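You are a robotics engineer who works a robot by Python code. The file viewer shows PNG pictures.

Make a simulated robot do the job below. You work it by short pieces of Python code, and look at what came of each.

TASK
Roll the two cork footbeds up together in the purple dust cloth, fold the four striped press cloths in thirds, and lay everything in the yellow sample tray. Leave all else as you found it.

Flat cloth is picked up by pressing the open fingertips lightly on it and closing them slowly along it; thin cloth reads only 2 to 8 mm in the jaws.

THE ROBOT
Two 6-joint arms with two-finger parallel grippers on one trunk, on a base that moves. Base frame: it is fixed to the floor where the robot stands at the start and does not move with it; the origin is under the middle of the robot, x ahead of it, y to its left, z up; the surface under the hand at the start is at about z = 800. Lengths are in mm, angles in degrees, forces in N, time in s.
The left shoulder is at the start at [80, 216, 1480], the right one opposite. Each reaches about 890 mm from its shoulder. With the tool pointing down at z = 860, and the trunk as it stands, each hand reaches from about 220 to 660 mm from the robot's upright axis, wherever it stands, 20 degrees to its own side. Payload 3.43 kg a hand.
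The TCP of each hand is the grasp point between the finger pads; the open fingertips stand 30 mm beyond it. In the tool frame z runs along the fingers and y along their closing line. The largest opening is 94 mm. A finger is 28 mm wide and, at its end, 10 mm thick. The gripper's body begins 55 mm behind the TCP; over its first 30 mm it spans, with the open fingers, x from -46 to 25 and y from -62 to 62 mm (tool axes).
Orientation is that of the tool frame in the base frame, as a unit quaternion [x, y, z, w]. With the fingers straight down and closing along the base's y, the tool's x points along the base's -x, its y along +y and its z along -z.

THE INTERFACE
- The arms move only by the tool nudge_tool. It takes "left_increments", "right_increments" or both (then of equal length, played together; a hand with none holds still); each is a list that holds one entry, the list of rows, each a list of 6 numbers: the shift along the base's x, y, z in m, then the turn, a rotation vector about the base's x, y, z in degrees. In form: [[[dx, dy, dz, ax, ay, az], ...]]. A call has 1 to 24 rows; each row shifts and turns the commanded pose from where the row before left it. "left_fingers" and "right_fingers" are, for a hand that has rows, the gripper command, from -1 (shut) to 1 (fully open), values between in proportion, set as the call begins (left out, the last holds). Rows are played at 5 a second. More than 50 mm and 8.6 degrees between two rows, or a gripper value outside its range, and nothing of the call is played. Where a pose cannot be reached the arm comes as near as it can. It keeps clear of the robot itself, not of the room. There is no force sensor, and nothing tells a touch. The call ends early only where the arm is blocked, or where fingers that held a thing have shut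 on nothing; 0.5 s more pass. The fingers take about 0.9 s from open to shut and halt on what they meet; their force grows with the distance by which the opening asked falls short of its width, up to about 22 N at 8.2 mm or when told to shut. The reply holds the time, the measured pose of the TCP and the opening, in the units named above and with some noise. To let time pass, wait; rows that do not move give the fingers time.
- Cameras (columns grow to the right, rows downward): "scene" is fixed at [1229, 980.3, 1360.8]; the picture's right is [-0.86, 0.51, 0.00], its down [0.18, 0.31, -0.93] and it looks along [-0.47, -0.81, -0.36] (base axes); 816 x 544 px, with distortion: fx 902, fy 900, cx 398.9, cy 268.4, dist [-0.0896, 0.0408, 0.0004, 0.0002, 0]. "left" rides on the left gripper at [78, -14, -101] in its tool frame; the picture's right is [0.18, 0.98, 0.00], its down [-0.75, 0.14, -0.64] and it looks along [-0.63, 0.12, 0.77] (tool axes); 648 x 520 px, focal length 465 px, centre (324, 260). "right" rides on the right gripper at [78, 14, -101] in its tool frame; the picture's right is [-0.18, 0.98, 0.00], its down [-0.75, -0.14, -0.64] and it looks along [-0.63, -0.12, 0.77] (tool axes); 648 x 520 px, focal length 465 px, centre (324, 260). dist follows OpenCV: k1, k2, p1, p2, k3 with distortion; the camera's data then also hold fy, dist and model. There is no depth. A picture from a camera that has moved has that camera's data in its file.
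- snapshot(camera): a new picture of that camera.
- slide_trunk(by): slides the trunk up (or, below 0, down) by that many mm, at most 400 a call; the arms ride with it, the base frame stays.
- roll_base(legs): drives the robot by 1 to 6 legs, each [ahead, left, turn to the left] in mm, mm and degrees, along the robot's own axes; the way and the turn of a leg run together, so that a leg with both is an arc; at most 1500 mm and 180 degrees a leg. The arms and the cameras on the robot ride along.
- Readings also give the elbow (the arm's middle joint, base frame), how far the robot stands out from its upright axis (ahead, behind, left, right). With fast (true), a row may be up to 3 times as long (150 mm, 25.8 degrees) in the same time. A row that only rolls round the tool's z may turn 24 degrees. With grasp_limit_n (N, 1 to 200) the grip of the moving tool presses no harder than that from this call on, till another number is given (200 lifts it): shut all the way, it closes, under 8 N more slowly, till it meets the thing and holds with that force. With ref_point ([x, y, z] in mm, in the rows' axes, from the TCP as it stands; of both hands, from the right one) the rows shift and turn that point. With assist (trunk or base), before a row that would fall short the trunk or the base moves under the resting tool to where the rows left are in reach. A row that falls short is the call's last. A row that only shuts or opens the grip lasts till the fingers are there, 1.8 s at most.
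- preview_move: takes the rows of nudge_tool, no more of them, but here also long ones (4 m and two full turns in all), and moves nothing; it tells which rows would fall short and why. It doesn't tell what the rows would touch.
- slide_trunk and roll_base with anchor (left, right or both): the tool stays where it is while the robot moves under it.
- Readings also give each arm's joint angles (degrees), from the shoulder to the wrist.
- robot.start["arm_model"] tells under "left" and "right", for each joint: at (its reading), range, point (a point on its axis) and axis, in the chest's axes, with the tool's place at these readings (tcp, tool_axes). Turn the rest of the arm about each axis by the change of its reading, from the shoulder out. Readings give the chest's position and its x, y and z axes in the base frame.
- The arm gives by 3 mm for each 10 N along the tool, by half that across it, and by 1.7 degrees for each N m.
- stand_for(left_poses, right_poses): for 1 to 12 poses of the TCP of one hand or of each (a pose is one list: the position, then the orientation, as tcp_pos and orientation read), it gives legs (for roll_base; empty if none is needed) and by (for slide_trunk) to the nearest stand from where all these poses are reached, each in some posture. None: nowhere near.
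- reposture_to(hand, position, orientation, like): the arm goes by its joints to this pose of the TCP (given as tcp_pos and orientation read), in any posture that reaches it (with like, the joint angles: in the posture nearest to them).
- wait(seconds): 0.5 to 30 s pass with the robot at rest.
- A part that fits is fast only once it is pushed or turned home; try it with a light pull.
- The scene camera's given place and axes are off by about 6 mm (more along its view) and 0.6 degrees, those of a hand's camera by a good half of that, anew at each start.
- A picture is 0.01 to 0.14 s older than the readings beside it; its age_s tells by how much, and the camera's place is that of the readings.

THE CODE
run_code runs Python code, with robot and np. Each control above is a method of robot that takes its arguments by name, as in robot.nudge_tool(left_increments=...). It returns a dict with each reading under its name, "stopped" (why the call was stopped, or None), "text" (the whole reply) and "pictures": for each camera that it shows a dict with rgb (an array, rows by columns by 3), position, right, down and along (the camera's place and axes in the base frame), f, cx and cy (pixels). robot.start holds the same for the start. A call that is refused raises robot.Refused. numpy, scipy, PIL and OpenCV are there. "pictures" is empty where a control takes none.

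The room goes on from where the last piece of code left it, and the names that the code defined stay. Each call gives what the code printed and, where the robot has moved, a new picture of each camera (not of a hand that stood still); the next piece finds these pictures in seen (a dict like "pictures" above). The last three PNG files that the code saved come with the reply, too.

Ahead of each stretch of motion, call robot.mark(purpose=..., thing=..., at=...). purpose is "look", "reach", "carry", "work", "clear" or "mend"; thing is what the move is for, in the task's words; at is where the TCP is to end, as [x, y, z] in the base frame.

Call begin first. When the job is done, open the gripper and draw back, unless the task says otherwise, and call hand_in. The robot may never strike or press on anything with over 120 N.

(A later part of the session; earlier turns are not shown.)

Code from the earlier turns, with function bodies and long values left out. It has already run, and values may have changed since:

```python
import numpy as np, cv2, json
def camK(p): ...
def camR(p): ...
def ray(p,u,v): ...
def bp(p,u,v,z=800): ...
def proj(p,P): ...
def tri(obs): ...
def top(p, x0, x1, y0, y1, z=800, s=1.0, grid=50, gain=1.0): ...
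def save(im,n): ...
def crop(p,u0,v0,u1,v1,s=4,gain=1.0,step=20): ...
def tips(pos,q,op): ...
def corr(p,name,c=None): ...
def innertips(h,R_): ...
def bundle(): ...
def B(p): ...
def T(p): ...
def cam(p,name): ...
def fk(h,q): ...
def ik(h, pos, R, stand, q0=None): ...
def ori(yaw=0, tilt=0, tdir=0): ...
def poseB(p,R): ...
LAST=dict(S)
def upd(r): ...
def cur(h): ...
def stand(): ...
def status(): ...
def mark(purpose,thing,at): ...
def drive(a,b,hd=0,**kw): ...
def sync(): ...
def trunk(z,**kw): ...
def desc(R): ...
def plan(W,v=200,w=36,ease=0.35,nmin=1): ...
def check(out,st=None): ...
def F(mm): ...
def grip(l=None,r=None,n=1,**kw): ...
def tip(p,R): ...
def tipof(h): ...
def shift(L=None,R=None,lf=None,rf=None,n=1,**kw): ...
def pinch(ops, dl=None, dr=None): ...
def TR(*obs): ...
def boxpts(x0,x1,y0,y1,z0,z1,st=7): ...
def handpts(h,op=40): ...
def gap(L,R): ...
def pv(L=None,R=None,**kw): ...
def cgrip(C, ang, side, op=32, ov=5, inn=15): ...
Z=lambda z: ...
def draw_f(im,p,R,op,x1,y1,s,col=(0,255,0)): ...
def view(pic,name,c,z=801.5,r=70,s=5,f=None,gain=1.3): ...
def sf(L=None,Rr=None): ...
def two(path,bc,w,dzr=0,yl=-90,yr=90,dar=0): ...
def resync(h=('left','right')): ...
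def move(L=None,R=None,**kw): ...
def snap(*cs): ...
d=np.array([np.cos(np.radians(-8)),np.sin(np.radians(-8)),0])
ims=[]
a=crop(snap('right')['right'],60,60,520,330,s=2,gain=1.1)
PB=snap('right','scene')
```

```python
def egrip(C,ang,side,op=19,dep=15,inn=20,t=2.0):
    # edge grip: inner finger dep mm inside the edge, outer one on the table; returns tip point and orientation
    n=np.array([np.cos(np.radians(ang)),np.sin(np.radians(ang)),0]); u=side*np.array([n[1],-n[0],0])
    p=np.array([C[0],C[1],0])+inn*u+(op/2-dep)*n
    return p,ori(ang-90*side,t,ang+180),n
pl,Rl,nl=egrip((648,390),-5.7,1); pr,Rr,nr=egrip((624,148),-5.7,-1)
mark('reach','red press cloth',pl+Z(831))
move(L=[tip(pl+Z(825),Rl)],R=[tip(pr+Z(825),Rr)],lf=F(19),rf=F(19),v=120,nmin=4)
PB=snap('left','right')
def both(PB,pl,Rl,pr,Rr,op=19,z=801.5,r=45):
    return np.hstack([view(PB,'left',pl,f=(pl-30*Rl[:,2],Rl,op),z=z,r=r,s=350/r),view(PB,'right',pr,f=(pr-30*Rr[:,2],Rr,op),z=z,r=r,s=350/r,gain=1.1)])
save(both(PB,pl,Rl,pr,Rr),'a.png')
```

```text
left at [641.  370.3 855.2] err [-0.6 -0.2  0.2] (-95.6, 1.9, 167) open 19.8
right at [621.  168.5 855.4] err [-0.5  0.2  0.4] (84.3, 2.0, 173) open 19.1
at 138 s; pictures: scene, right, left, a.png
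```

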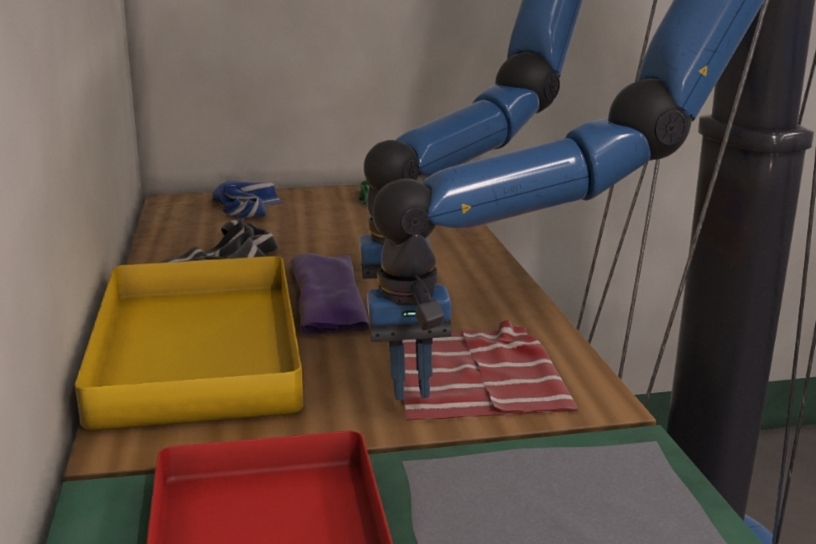

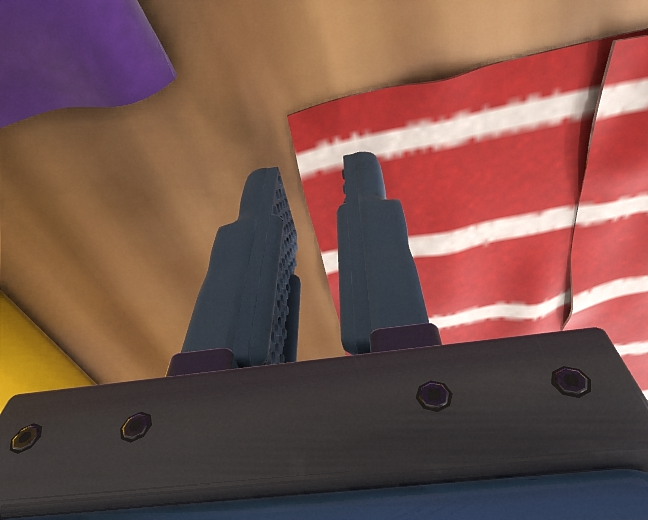

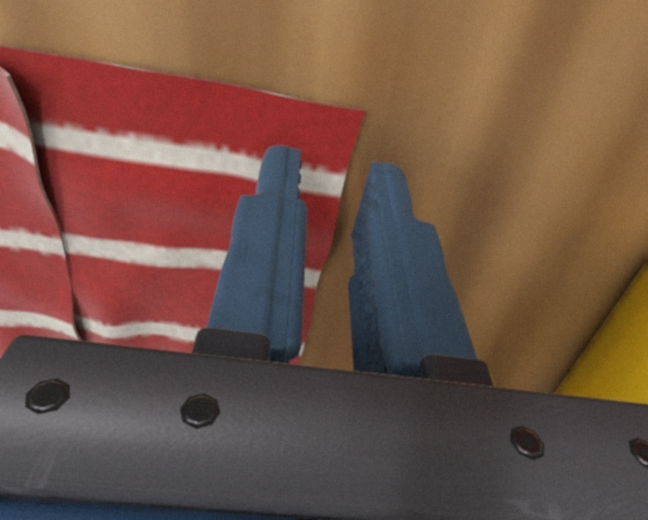

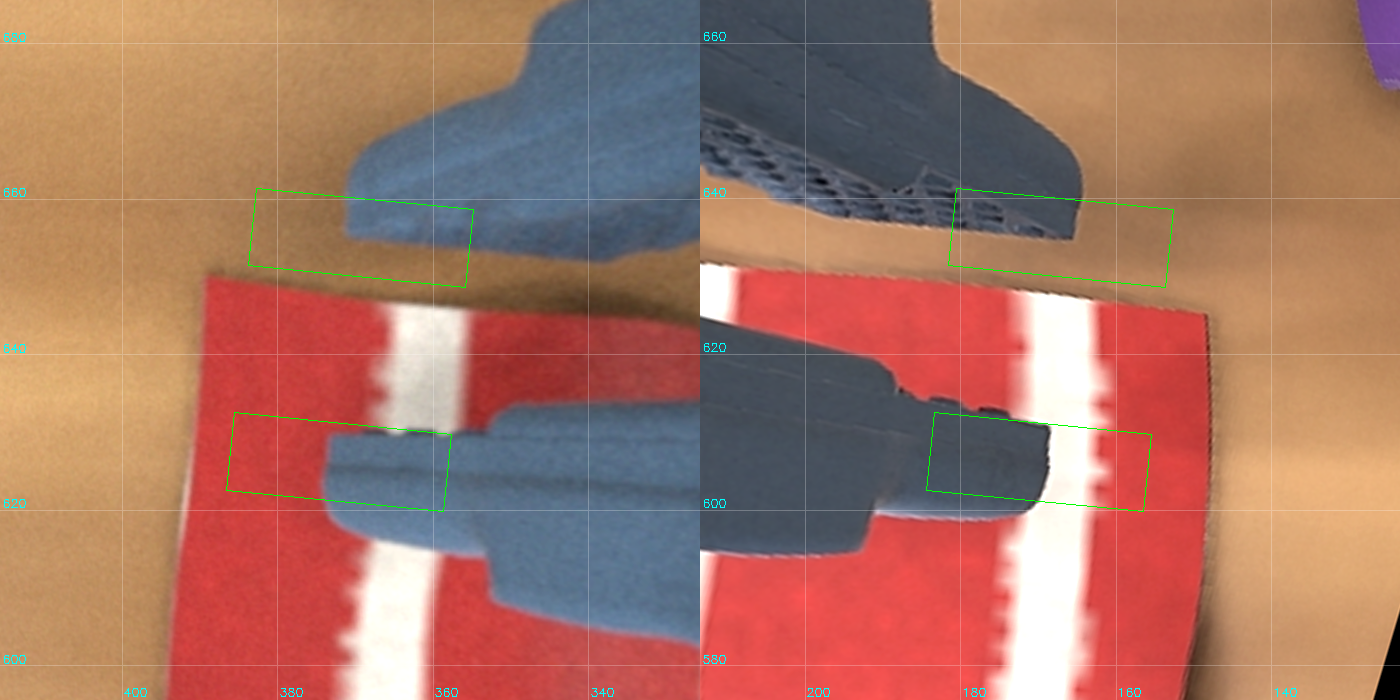

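```python
pl+=1.2*nl; pr+=1.0*nr
move(L=[tip(pl+Z(807),Rl),tip(pl+Z(798.7),Rl)],R=[tip(pr+Z(807),Rr),tip(pr+Z(798.7),Rr)],v=[70,30])
mark('work','red press cloth',pl+Z(831))
def jaws(n='a.png',cs=('left','right')):
    P=snap(*cs); im=np.hstack([crop(P[c],220,70,440,270,s=3,gain=1.6 if c=='left' else 1.15) for c in cs]); save(im,n); return im
pinch([19,12.5],[0,0,0],[0,0,0]); a=jaws()
```

```text
left at [642.9 370.3 831.1] err [ 0.1 -0.2  2.4] (-95.6, 1.9, 167) open 19.8
right at [622.7 168.7 831. ] err [0.1 0.5 2.3] (84.3, 1.8, 172) open 18.7
open 13.7 12.2;
at 140 s; pictures: scene, right, left, a.png
```

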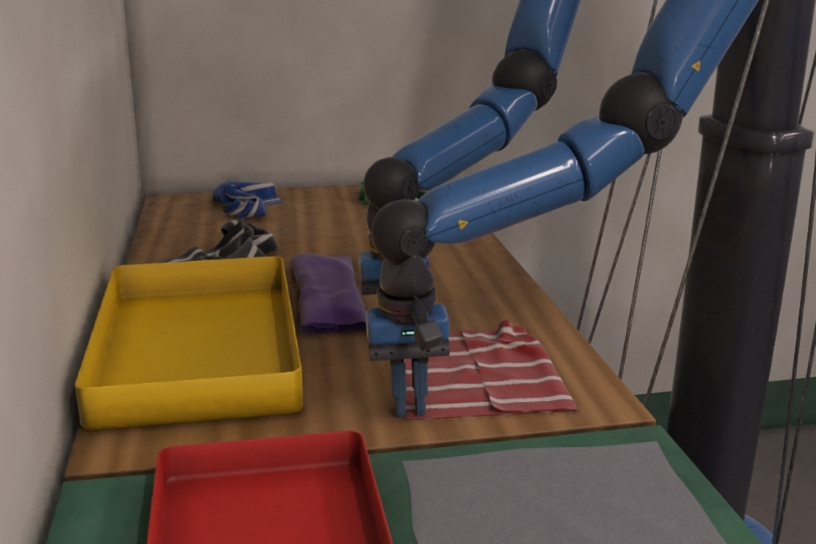

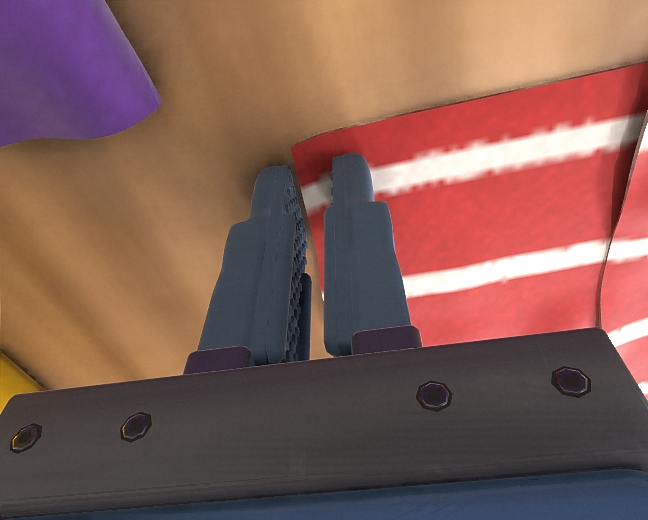

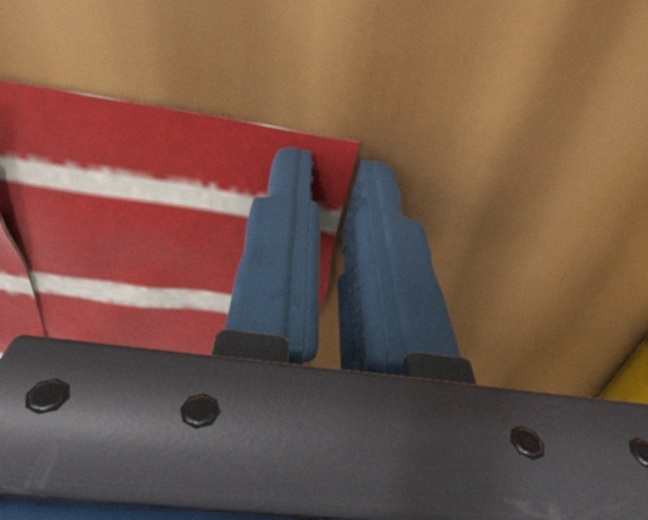

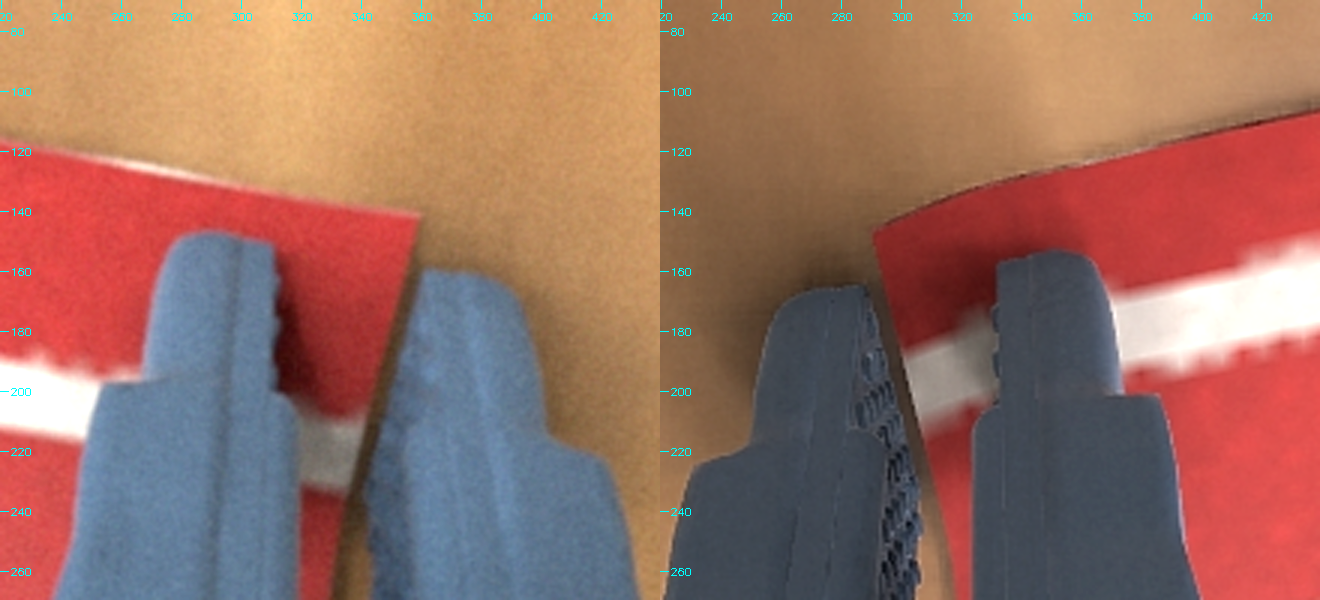

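```python
pinch([12.5,0],[0,0,0],[0,0,0]); a=jaws(); status()
```

```text
open 1.4 4.0; 
left [643.2 370.4 831.5] (-95.7, 1.9, 167) open 1.4 q [-6.2, 23.8, 0.0, 50.4, -0.7, -76.0, -101.7]
right [623.2 169.  831.3] (84.3, 1.7, 174) open 4.0 q [-24.7, 18.4, 0.0, 58.8, 1.2, -78.4, -47.4]
stand [ 145.2   89.4   12.5 1474.9] clock 145.4
at 145 s; pictures: scene, right, left, a.png
```

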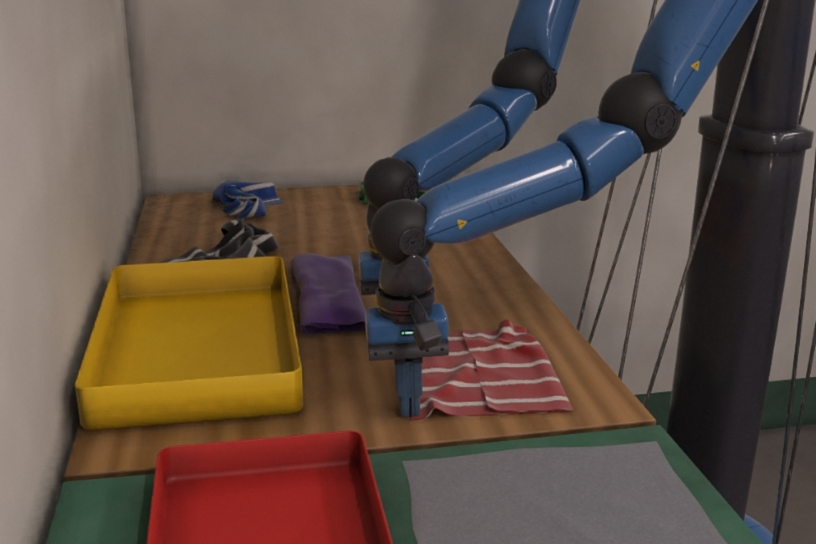

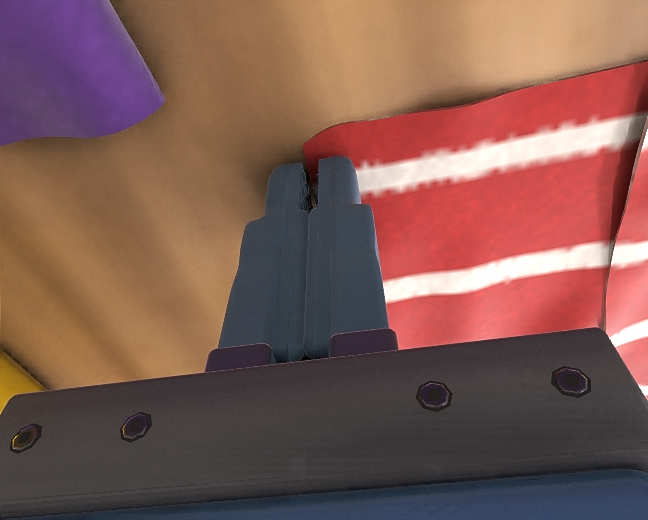

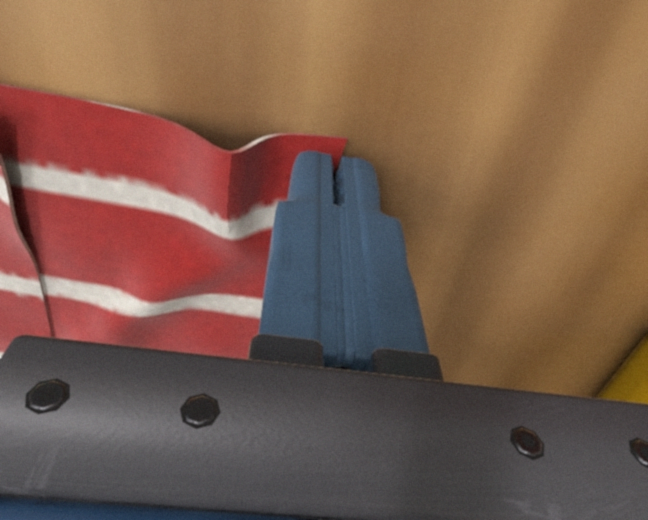

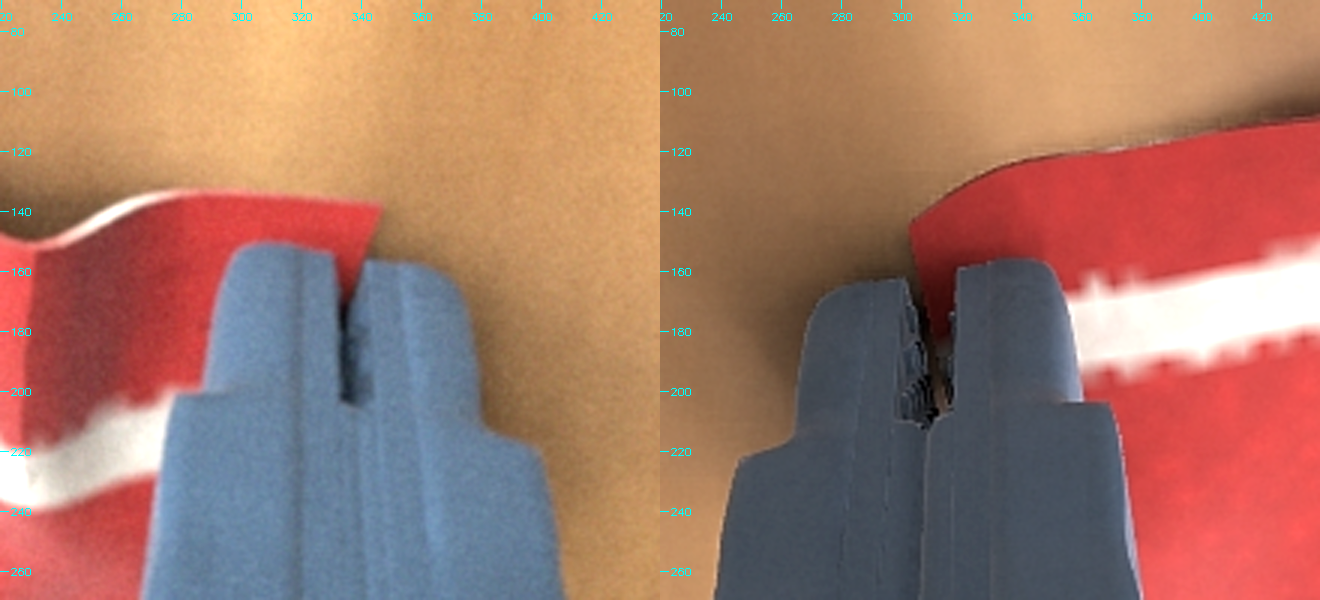

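```python
mark('mend','red press cloth',pl-14*nl+Z(831))
shift(L=[0,0,7],n=1)
move(L=[tip(pl-12*nl+Z(822),ori(-95.7))],lf=F(32),v=60,nmin=3)
PB=snap('left')
save(view(PB,'left',pl-12*nl,f=(pl-12*nl,ori(-95.7),32),r=50,s=7),'a.png')
```

```text
left at [628.9 371.6 852.7] err [-0.9 -0.1  0.7] (-95.6, 0.2, 52) open 31.7
at 147 s; pictures: scene, left, a.png
```

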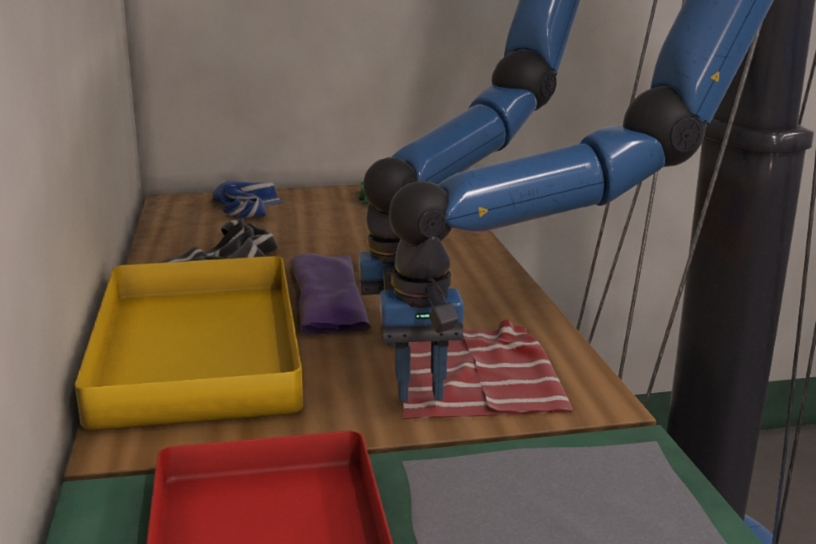

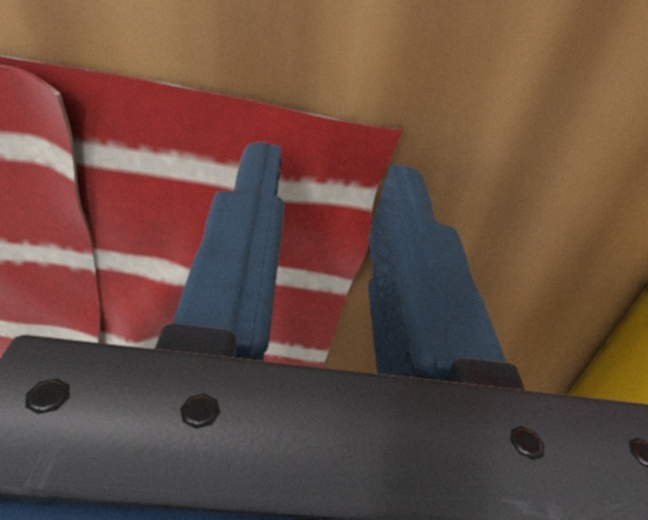

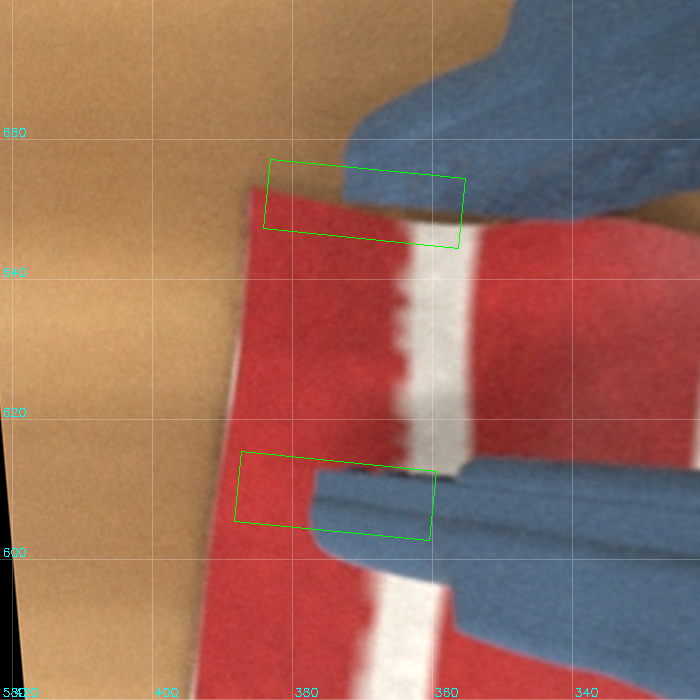

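```python
pl2=pl-11.3*nl+np.array([0,-4,0])
move(L=[tip(pl2+Z(807),ori(-97)),tip(pl2+Z(798.7),ori(-97))],v=[70,30])
mark('work','red press cloth',pl2+Z(831))
pinch([32,22,13],[0,0,0],None); a=jaws(cs=('left',))
```

```text
left at [629.7 367.3 831.7] err [-0.8 -0.3  3. ] (-97.0, 0.2, 51) open 31.7
open 22.3 4.0; open 13.3 4.0;
at 151 s; pictures: scene, left, a.png
```

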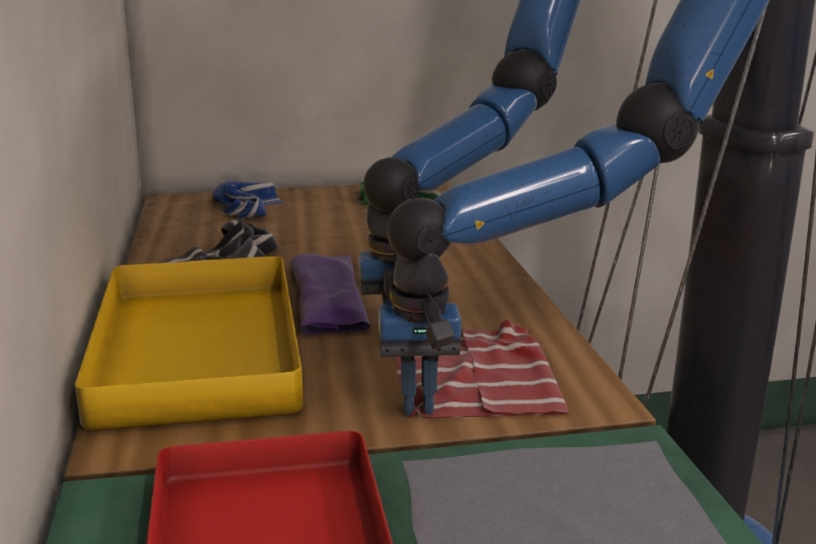

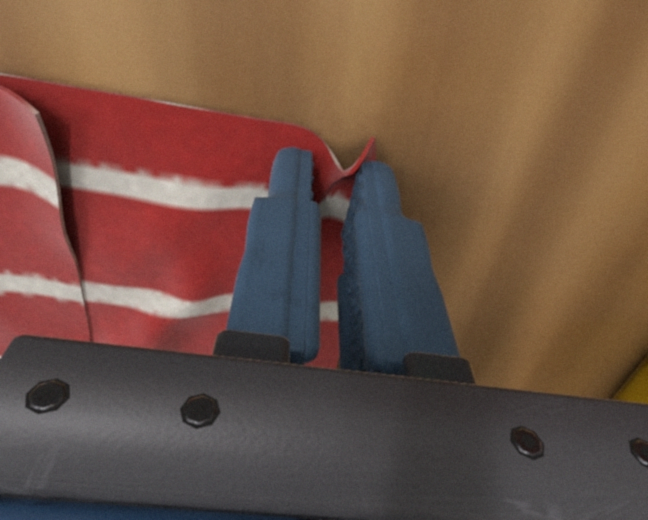

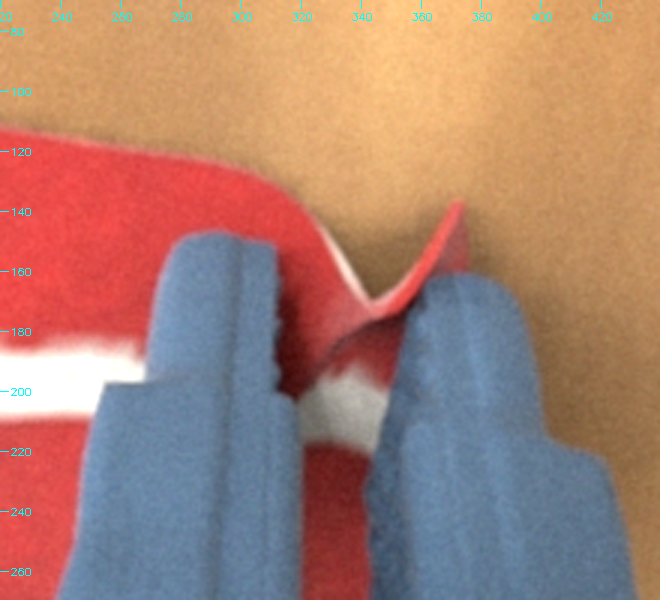

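```python
pinch([13,0],[0,0,0],None)
mark('work','red press cloth',[465,385,845])
move(L=[tip([627,368,828],ori(-96))],R=[tip([618,169,828],ori(84))],v=60)
a=jaws(); PB=snap()
save(np.hstack([top(cam(PB[c],c),400,680,120,440,z=803,s=1.8,grid=20,gain=1.3) for c in('scene','left','right')]),'c.png')
```

```text
open 2.5 4.0; 
STOPPED stopped in row 4 (right hand): the held thing left the tool; the commanded pose is now the measured one
clock: 153.2
left_tcp_pos: [714.5, 133.5, 852.0]
left_orientation: [0.848, 0.53, 0.002, -0.001]
left_opening: 2.5
left_joint angles: [-6.2, 17.3, 0.0, 64.3, -0.3, -81.6, -102.4]
left_elbow: [414.0, 205.0, 1140.0]
right_tcp_pos: [638.6, -50.4, 851.8]
right_orientation: [-0.534, 0.846, 0.003, -0.004]
right_opening: 0.0
right_joint angles: [-25.6, 15.7, 0.0, 66.6, 0.2, -82.8, -46.3]
right_elbow: [346.0, -147.0, 1136.0]
left joints allow a turn about the tool's z of: [70.0, -270.0]
right joints allow a turn about the tool's z of: [210.0, -120.0]
trunk travel left (down, up): [-806.0, 34.0]
robot x, y, heading: [165.9, 33.2, -7.3]
stands out: [580.0, 370.0, 370.0, 360.0]
chest position: [167.5, 35.0, 1474.8]
chest axes: [[0.9917, -0.1283, 0.0001], [0.1283, 0.9917, 0.0], [-0.0001, 0.0, 1.0]]
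stopped in row 4 (right hand): the held thing left the tool; the commanded pose is now the measured one
Traceback (most recent call last):
  File "code67", line 4, in <module>
    move(L=[tip([627,368,828],ori(-96))],R=[tip([618,169,828],ori(84))],v=60)
    ~~~~^^^^^^^^^^^^^^^^^^^^^^^^^^^^^^^^^^^^^^^^^^^^^^^^^^^^^^^^^^^^^^^^^^^^^
  File "code56", line 17, in move
    r=_move(L=L,R=R,**kw)
  File "code10", line 58, in move
    print(r['text']); sync(); raise RuntimeError('stopped')
                              ^^^^^^^^^^^^^^^^^^^^^^^^^^^^^
RuntimeError: stopped
at 153 s; pictures: scene, right, left
```

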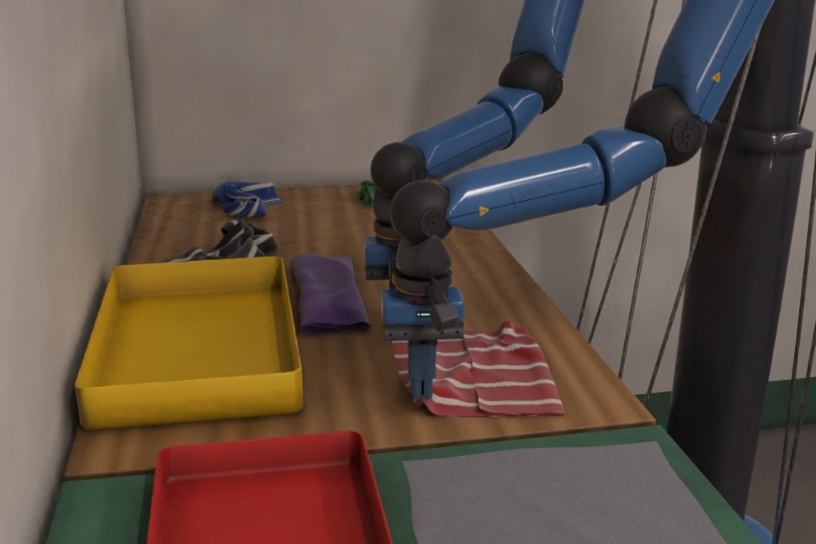

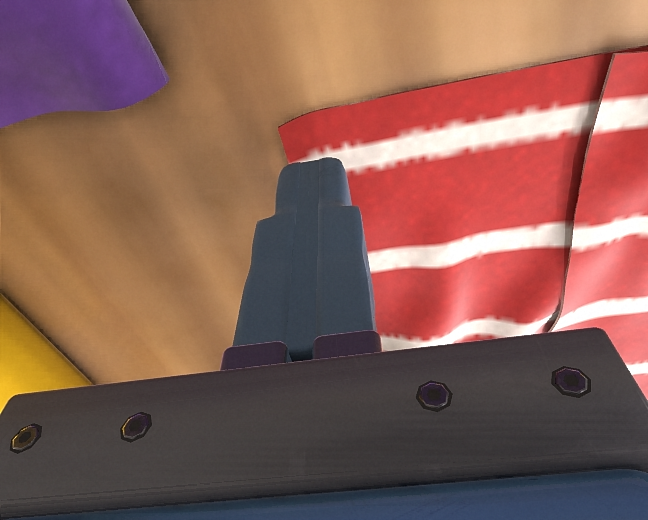

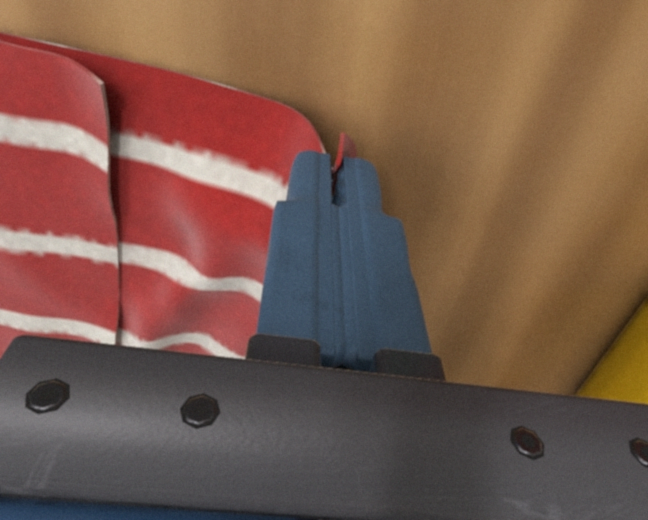

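```python
PB=dict(seen)
C=bp(cam(PB['right'],'right'),278.5,128,801.5); E=bp(cam(PB['right'],'right'),289,162,801.5); print(C,E)
save(np.hstack([top(cam(PB[c],c),400,680,120,440,z=803,s=1.8,grid=20,gain=1.3) for c in('scene','left','right')]),'c.png')
```

```text
[626.99346133 150.35474445 801.5       ] [627.74042775 163.35506825 801.5       ]
at 153 s; pictures: c.png
```

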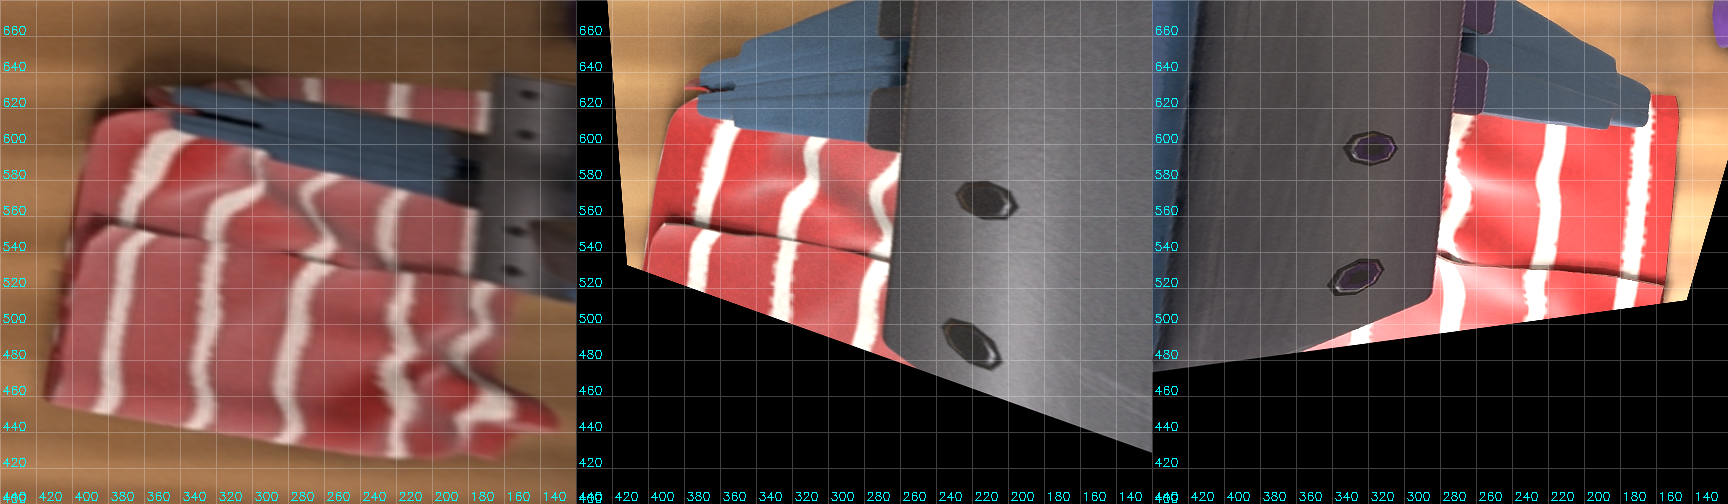

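```python
mark('mend','red press cloth',[608,169,831])
gr,nr=cgrip((627,150.4),-4.5,-1,op=32,ov=4.5,inn=17)
move(R=[tip(gr+Z(812),ori(85.5)),tip(gr+Z(798.7),ori(85.5))],rf=F(32),v=[30,30],nmin=6)
a=jaws('b.png',cs=('right',))
mark('work','red press cloth',gr+Z(831))
pinch([32,22,13],None,[0,0,0]); a=jaws(cs=('right',))
```

```text
right at [608.3 169.  831.5] err [ 0.4 -0.   2.8] (85.5, 0.3, 79) open 32.0
open 2.5 23.0; open 2.5 14.4;
at 157 s; pictures: scene, right, b.png, a.png
```

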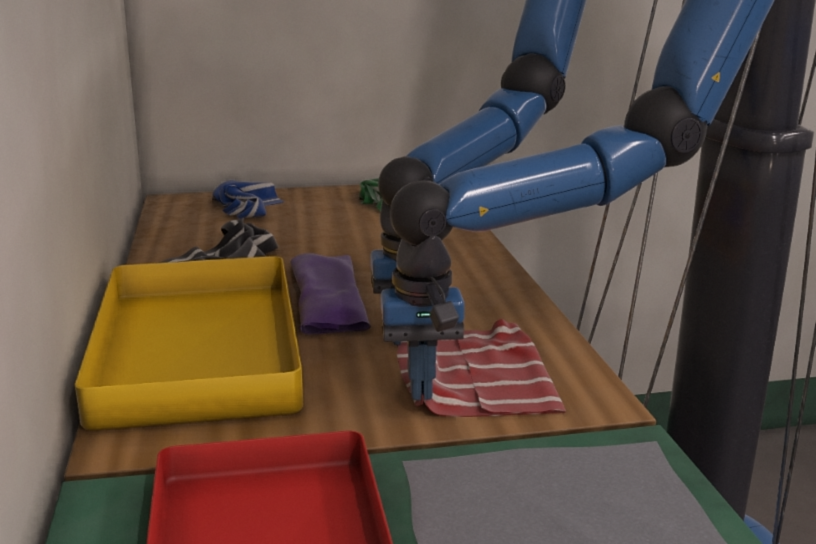

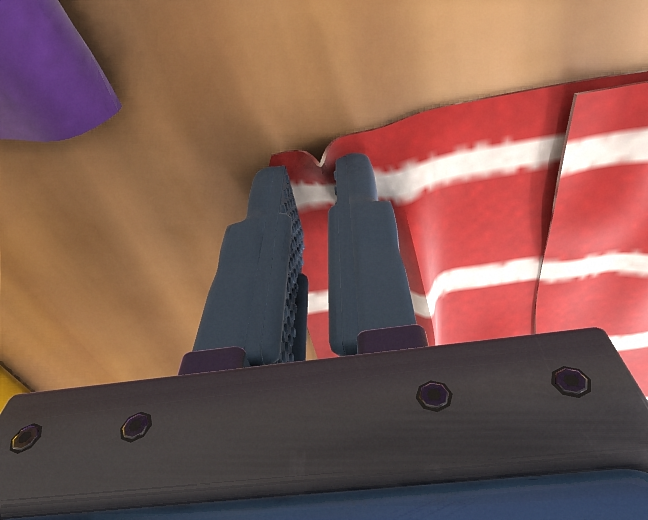

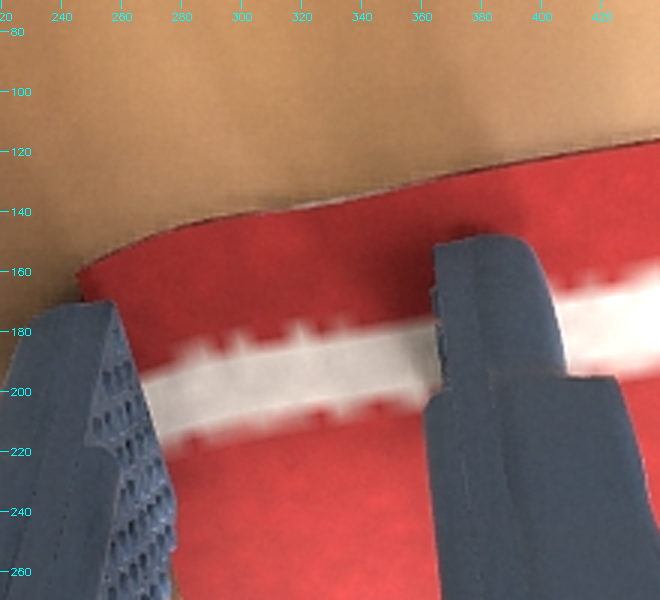

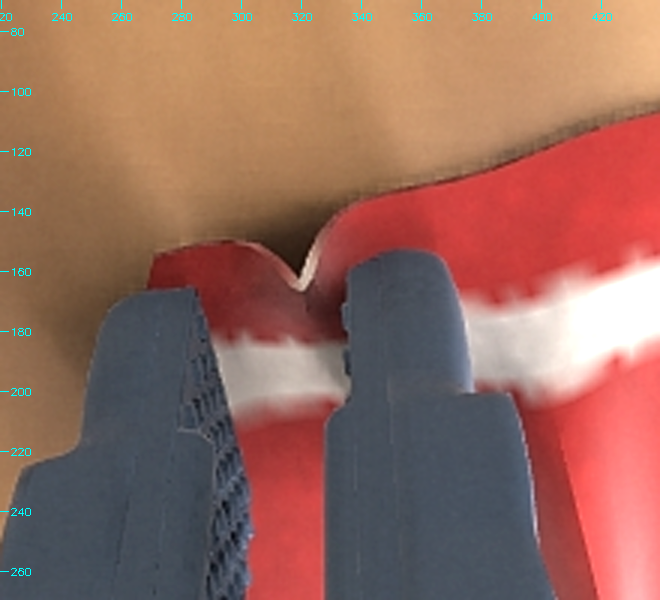

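```python
pinch([13,0],None,[0,0,0])
PB=snap('scene','right')
print('crease1 R',bp(cam(PB['scene'],'scene'),522,328,803).round(0),'L',bp(cam(PB['scene'],'scene'),565,411,803).round(0),'flap edge R',bp(cam(PB['right'],'right'),574,94,803).round(0))
mark('work','red press cloth',[470,383,853])
Lp=[(620,370,830),(596,373,858),(558,377,869),(520,381,857),(496,383,835)]
Rp=[(603,169,826),(576,171,858),(534,174,872),(494,177,859),(468,179,835)]
tl=[3,12,24,38,50]
move(L=[tip(p,ori(-97,t,-7)) for p,t in zip(Lp,tl)],R=[tip(p,ori(83,t,-7)) for p,t in zip(Rp,tl)],v=90,w=28)
PB=snap()
save(crop(PB['scene'],400,270,640,440,s=5,gain=1.7),'b.png')
```

```text
open 2.5 9.0; 
crease1 R [431. 161. 803.] L [453. 407. 803.] flap edge R [532. 155. 803.]
right hand would fall short: row 11, 12, 13, 14 (row 11: the arm would meet the robot's body; short by 13.0 mm and 4.0 degrees; no clear posture reaches the last pose from here; it does with the base -71.0 mm ahead and 71.0 to the left; it does with the tool turned by [14.0, 27.0, 0.0] degrees about the base axes; with assist the robot looks for a place from which the rows are in reach)
Traceback (most recent call last):
  File "code70", line 9, in <module>
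    move(L=[tip(p,ori(-97,t,-7)) for p,t in zip(Lp,tl)],R=[tip(p,ori(83,t,-7)) for p,t in zip(Rp,tl)],v=90,w=28)
    ~~~~^^^^^^^^^^^^^^^^^^^^^^^^^^^^^^^^^^^^^^^^^^^^^^^^^^^^^^^^^^^^^^^^^^^^^^^^^^^^^^^^^^^^^^^^^^^^^^^^^^^^^^^^
  File "code56", line 16, in move
    if 'every row is in reach' not in t or 'fall short' in t: print(t); raise RuntimeError('preview')
                                                                        ^^^^^^^^^^^^^^^^^^^^^^^^^^^^^
RuntimeError: preview
at 159 s; pictures: scene, right
```

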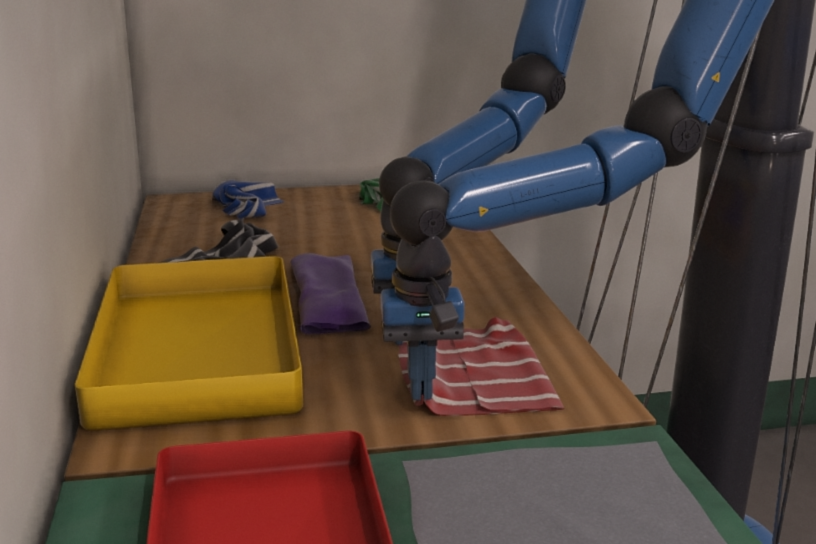

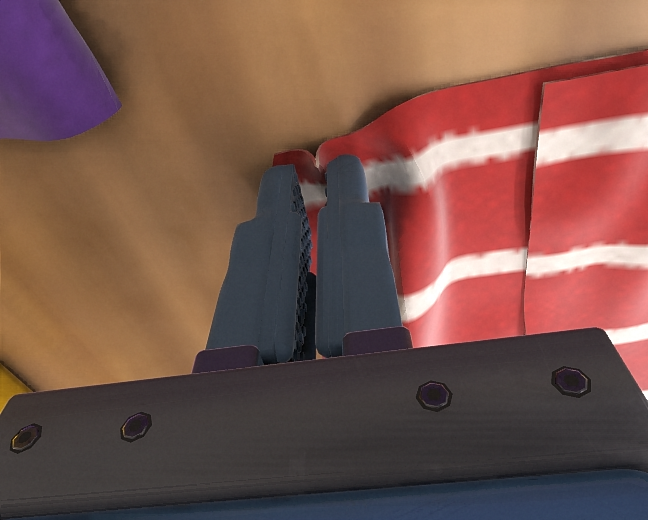

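```python
mark('mend','red press cloth',gr+Z(831))
grip(r=F(33))
move(R=[tip(gr+Z(797.5),ori(85.5,0.5,-4.5))],v=30)
a=jaws('b.png',cs=('right',))
pinch([33,23,14],None,[0,0,0]); a=jaws(cs=('right',)); status()
```

```text
open 2.5 32.4
right at [609.2 169.9 831.5] err [1.5 0.9 4. ] (85.3, 0.5, 8) open 32.8
open 2.5 23.0; open 2.5 13.7; 
left [626.6 367.7 852.1] (-96.2, 0.3, 78) open 2.5 q [-6.2, 17.4, 0.0, 64.1, -0.3, -81.5, -102.4]
right [607.9 170.  831.4] (85.3, 0.3, 26) open 13.7 q [-26.6, 15.1, 0.0, 63.5, -0.1, -78.5, -46.2]
stand [ 144.7   89.7   12.5 1474.9] clock 162.1
at 162 s; pictures: scene, right, b.png, a.png
```

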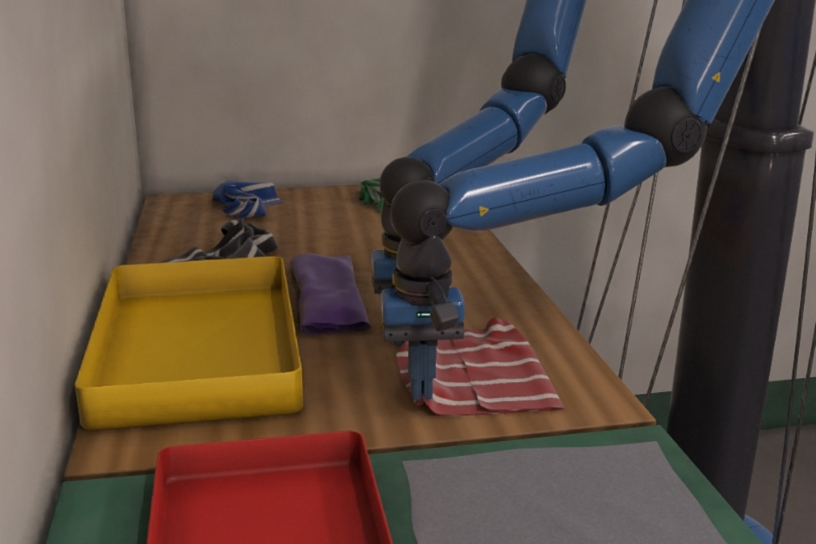

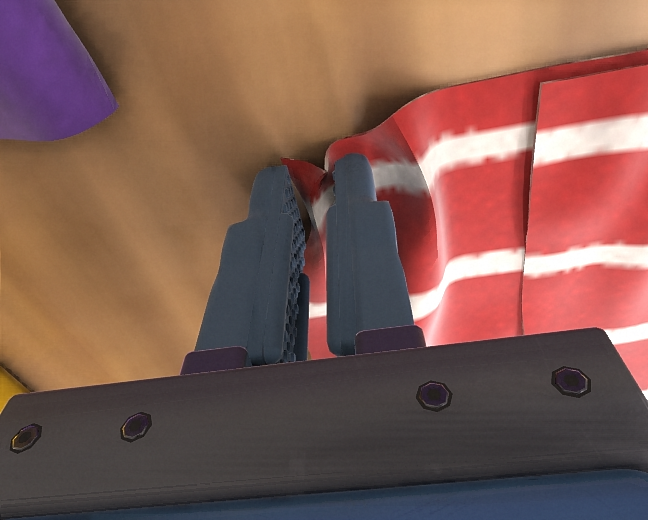

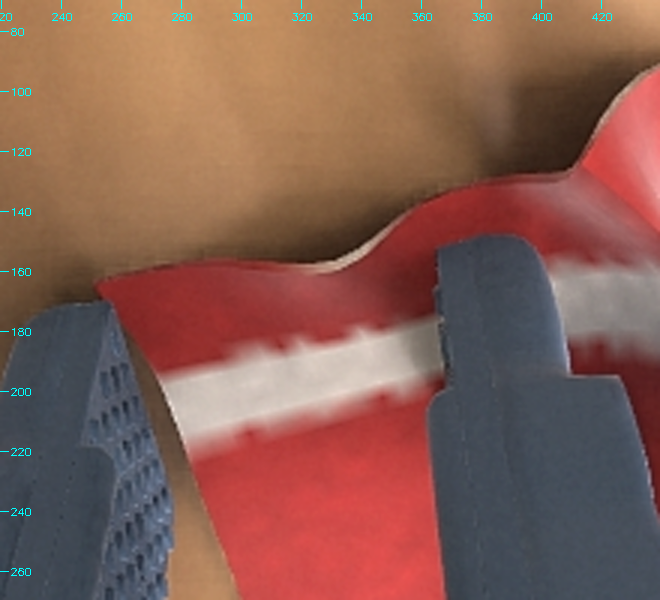

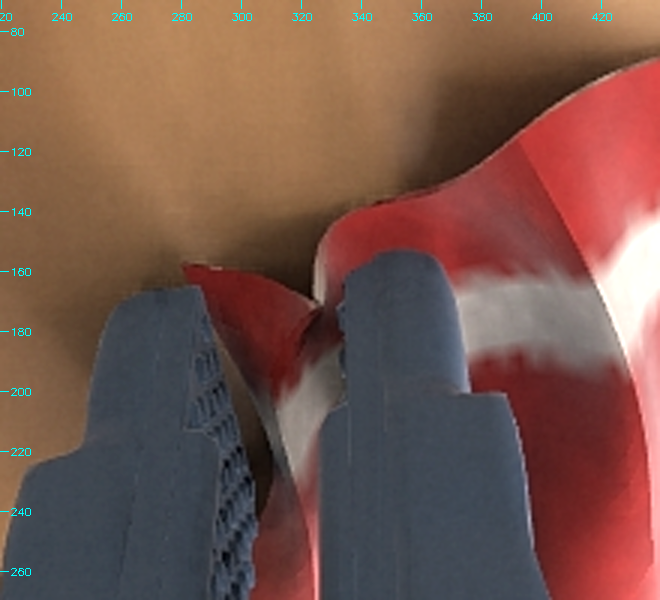

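```python
pinch([14,0],None,[0,0,0]); a=jaws(cs=('right',))
Lp=[(620,370,830),(596,373,858),(558,377,869),(520,381,857),(496,383,833)]
Rp=[(603,169,826),(576,171,858),(536,174,872),(496,177,859),(470,179,833)]
for tm in(40,30,20):
    tl=np.array([3,12,24,38,50])*tm/50
    pv(L=[tip(p,ori(-97,t,-7)) for p,t in zip(Lp,tl)],R=[tip(p,ori(83,t,-7)) for p,t in zip(Rp,tl)],v=90,w=28)
```

```text
open 2.5 3.2; 
rows 14 gaps [97, 98, 100, 101, 102, 102, 103, 103, 104, 104, 105, 105, 105, 105, 105] 105
min b {'left': 312, 'right': 66}
right hand would fall short: row 12, 13, 14 (row 12: the arm would meet the robot's body; short by 14.0 mm and 3.0 degrees; no clear posture reaches the last pose from here; it does with the base 0.0 mm ahead and 100.0 to the left; it does with the tool turned by [7.0, 13.0, 0.0] degrees about the base axes; with assist the robot looks for a place from which the rows are in reach)
rows 14 gaps [97, 98, 100, 101, 102, 102, 103, 103, 104, 104, 105, 105, 105, 105, 105] 105
min b {'left': 312, 'right': 66}
right hand would fall short: row 13, 14 (row 13: the arm would meet the robot's body; short by 4.0 mm and 1.0 degrees; no clear posture reaches the last pose from here; it does with the base 0.0 mm ahead and 100.0 to the left; it does with the tool turned by [-3.0, 14.0, -5.0] degrees about the base axes; with assist the robot looks for a place from which the rows are in reach)
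rows 13 gaps [97, 98, 100, 102, 102, 103, 103, 104, 104, 105, 105, 105, 105, 105] 105
min b {'left': 312, 'right': 66}
every row is in reach
at 168 s; pictures: scene, right, a.png
```

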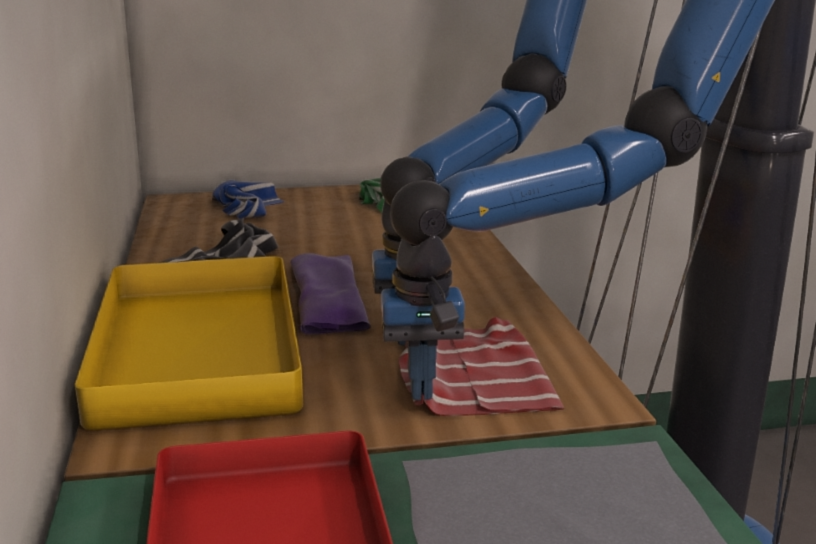

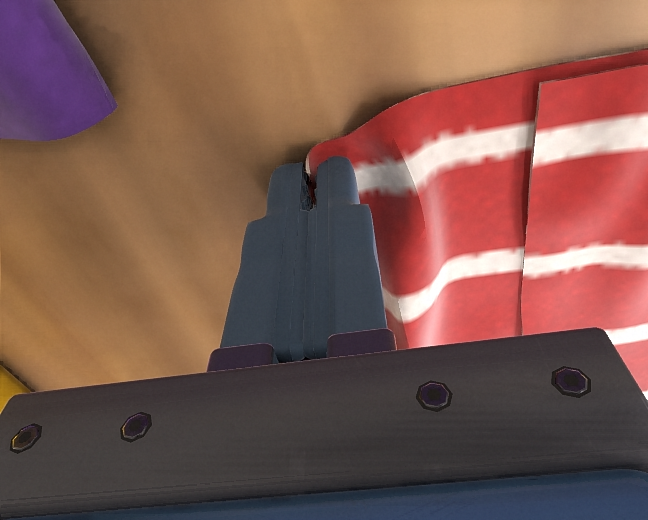

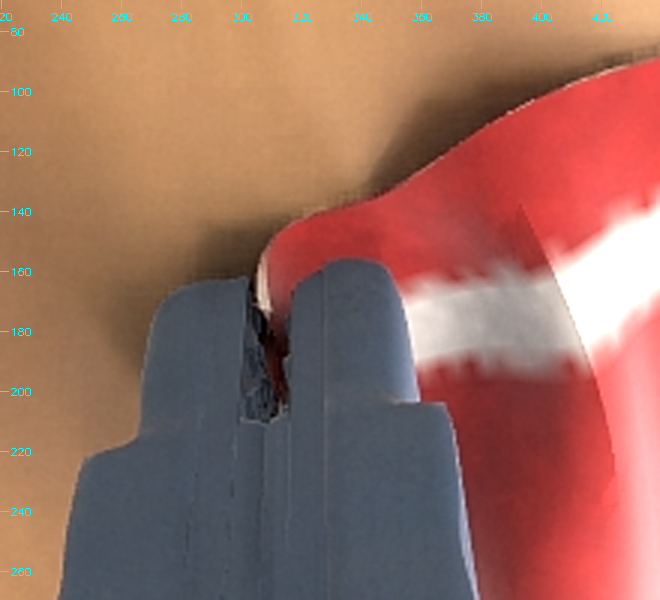

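```python
mark('work','red press cloth',[484,383,853])
Lp=[(620,370,832),(596,373,858),(558,377,869),(519,381,855),(495,383,826)]
Rp=[(605,169,828),(578,171,860),(536,174,874),(494,177,858),(468,179,826)]
tl=[1,5,10,15,20]
move(L=[tip(p,ori(-97,t,-7)) for p,t in zip(Lp,tl)],R=[tip(p,ori(83,t,-7)) for p,t in zip(Rp,tl)],v=90,w=28)
PB=snap()
save(crop(PB['scene'],400,270,640,440,s=5,gain=1.7),'b.png')
save(np.hstack([top(cam(PB[c],c),400,620,120,440,z=805,s=2.5,grid=20,gain=1.3) for c in('left','right')]),'c.png')
```

```text
left at [485.  384.1 853.3] err [ 0.2 -0.2 -0.9] (-97.0, 20.0, -7) open 2.2
right at [458.3 180.5 854. ] err [ 0.4  0.2 -0.2] (82.9, 20.2, -7) open 2.9
at 171 s; pictures: scene, right, left, b.png, c.png
```

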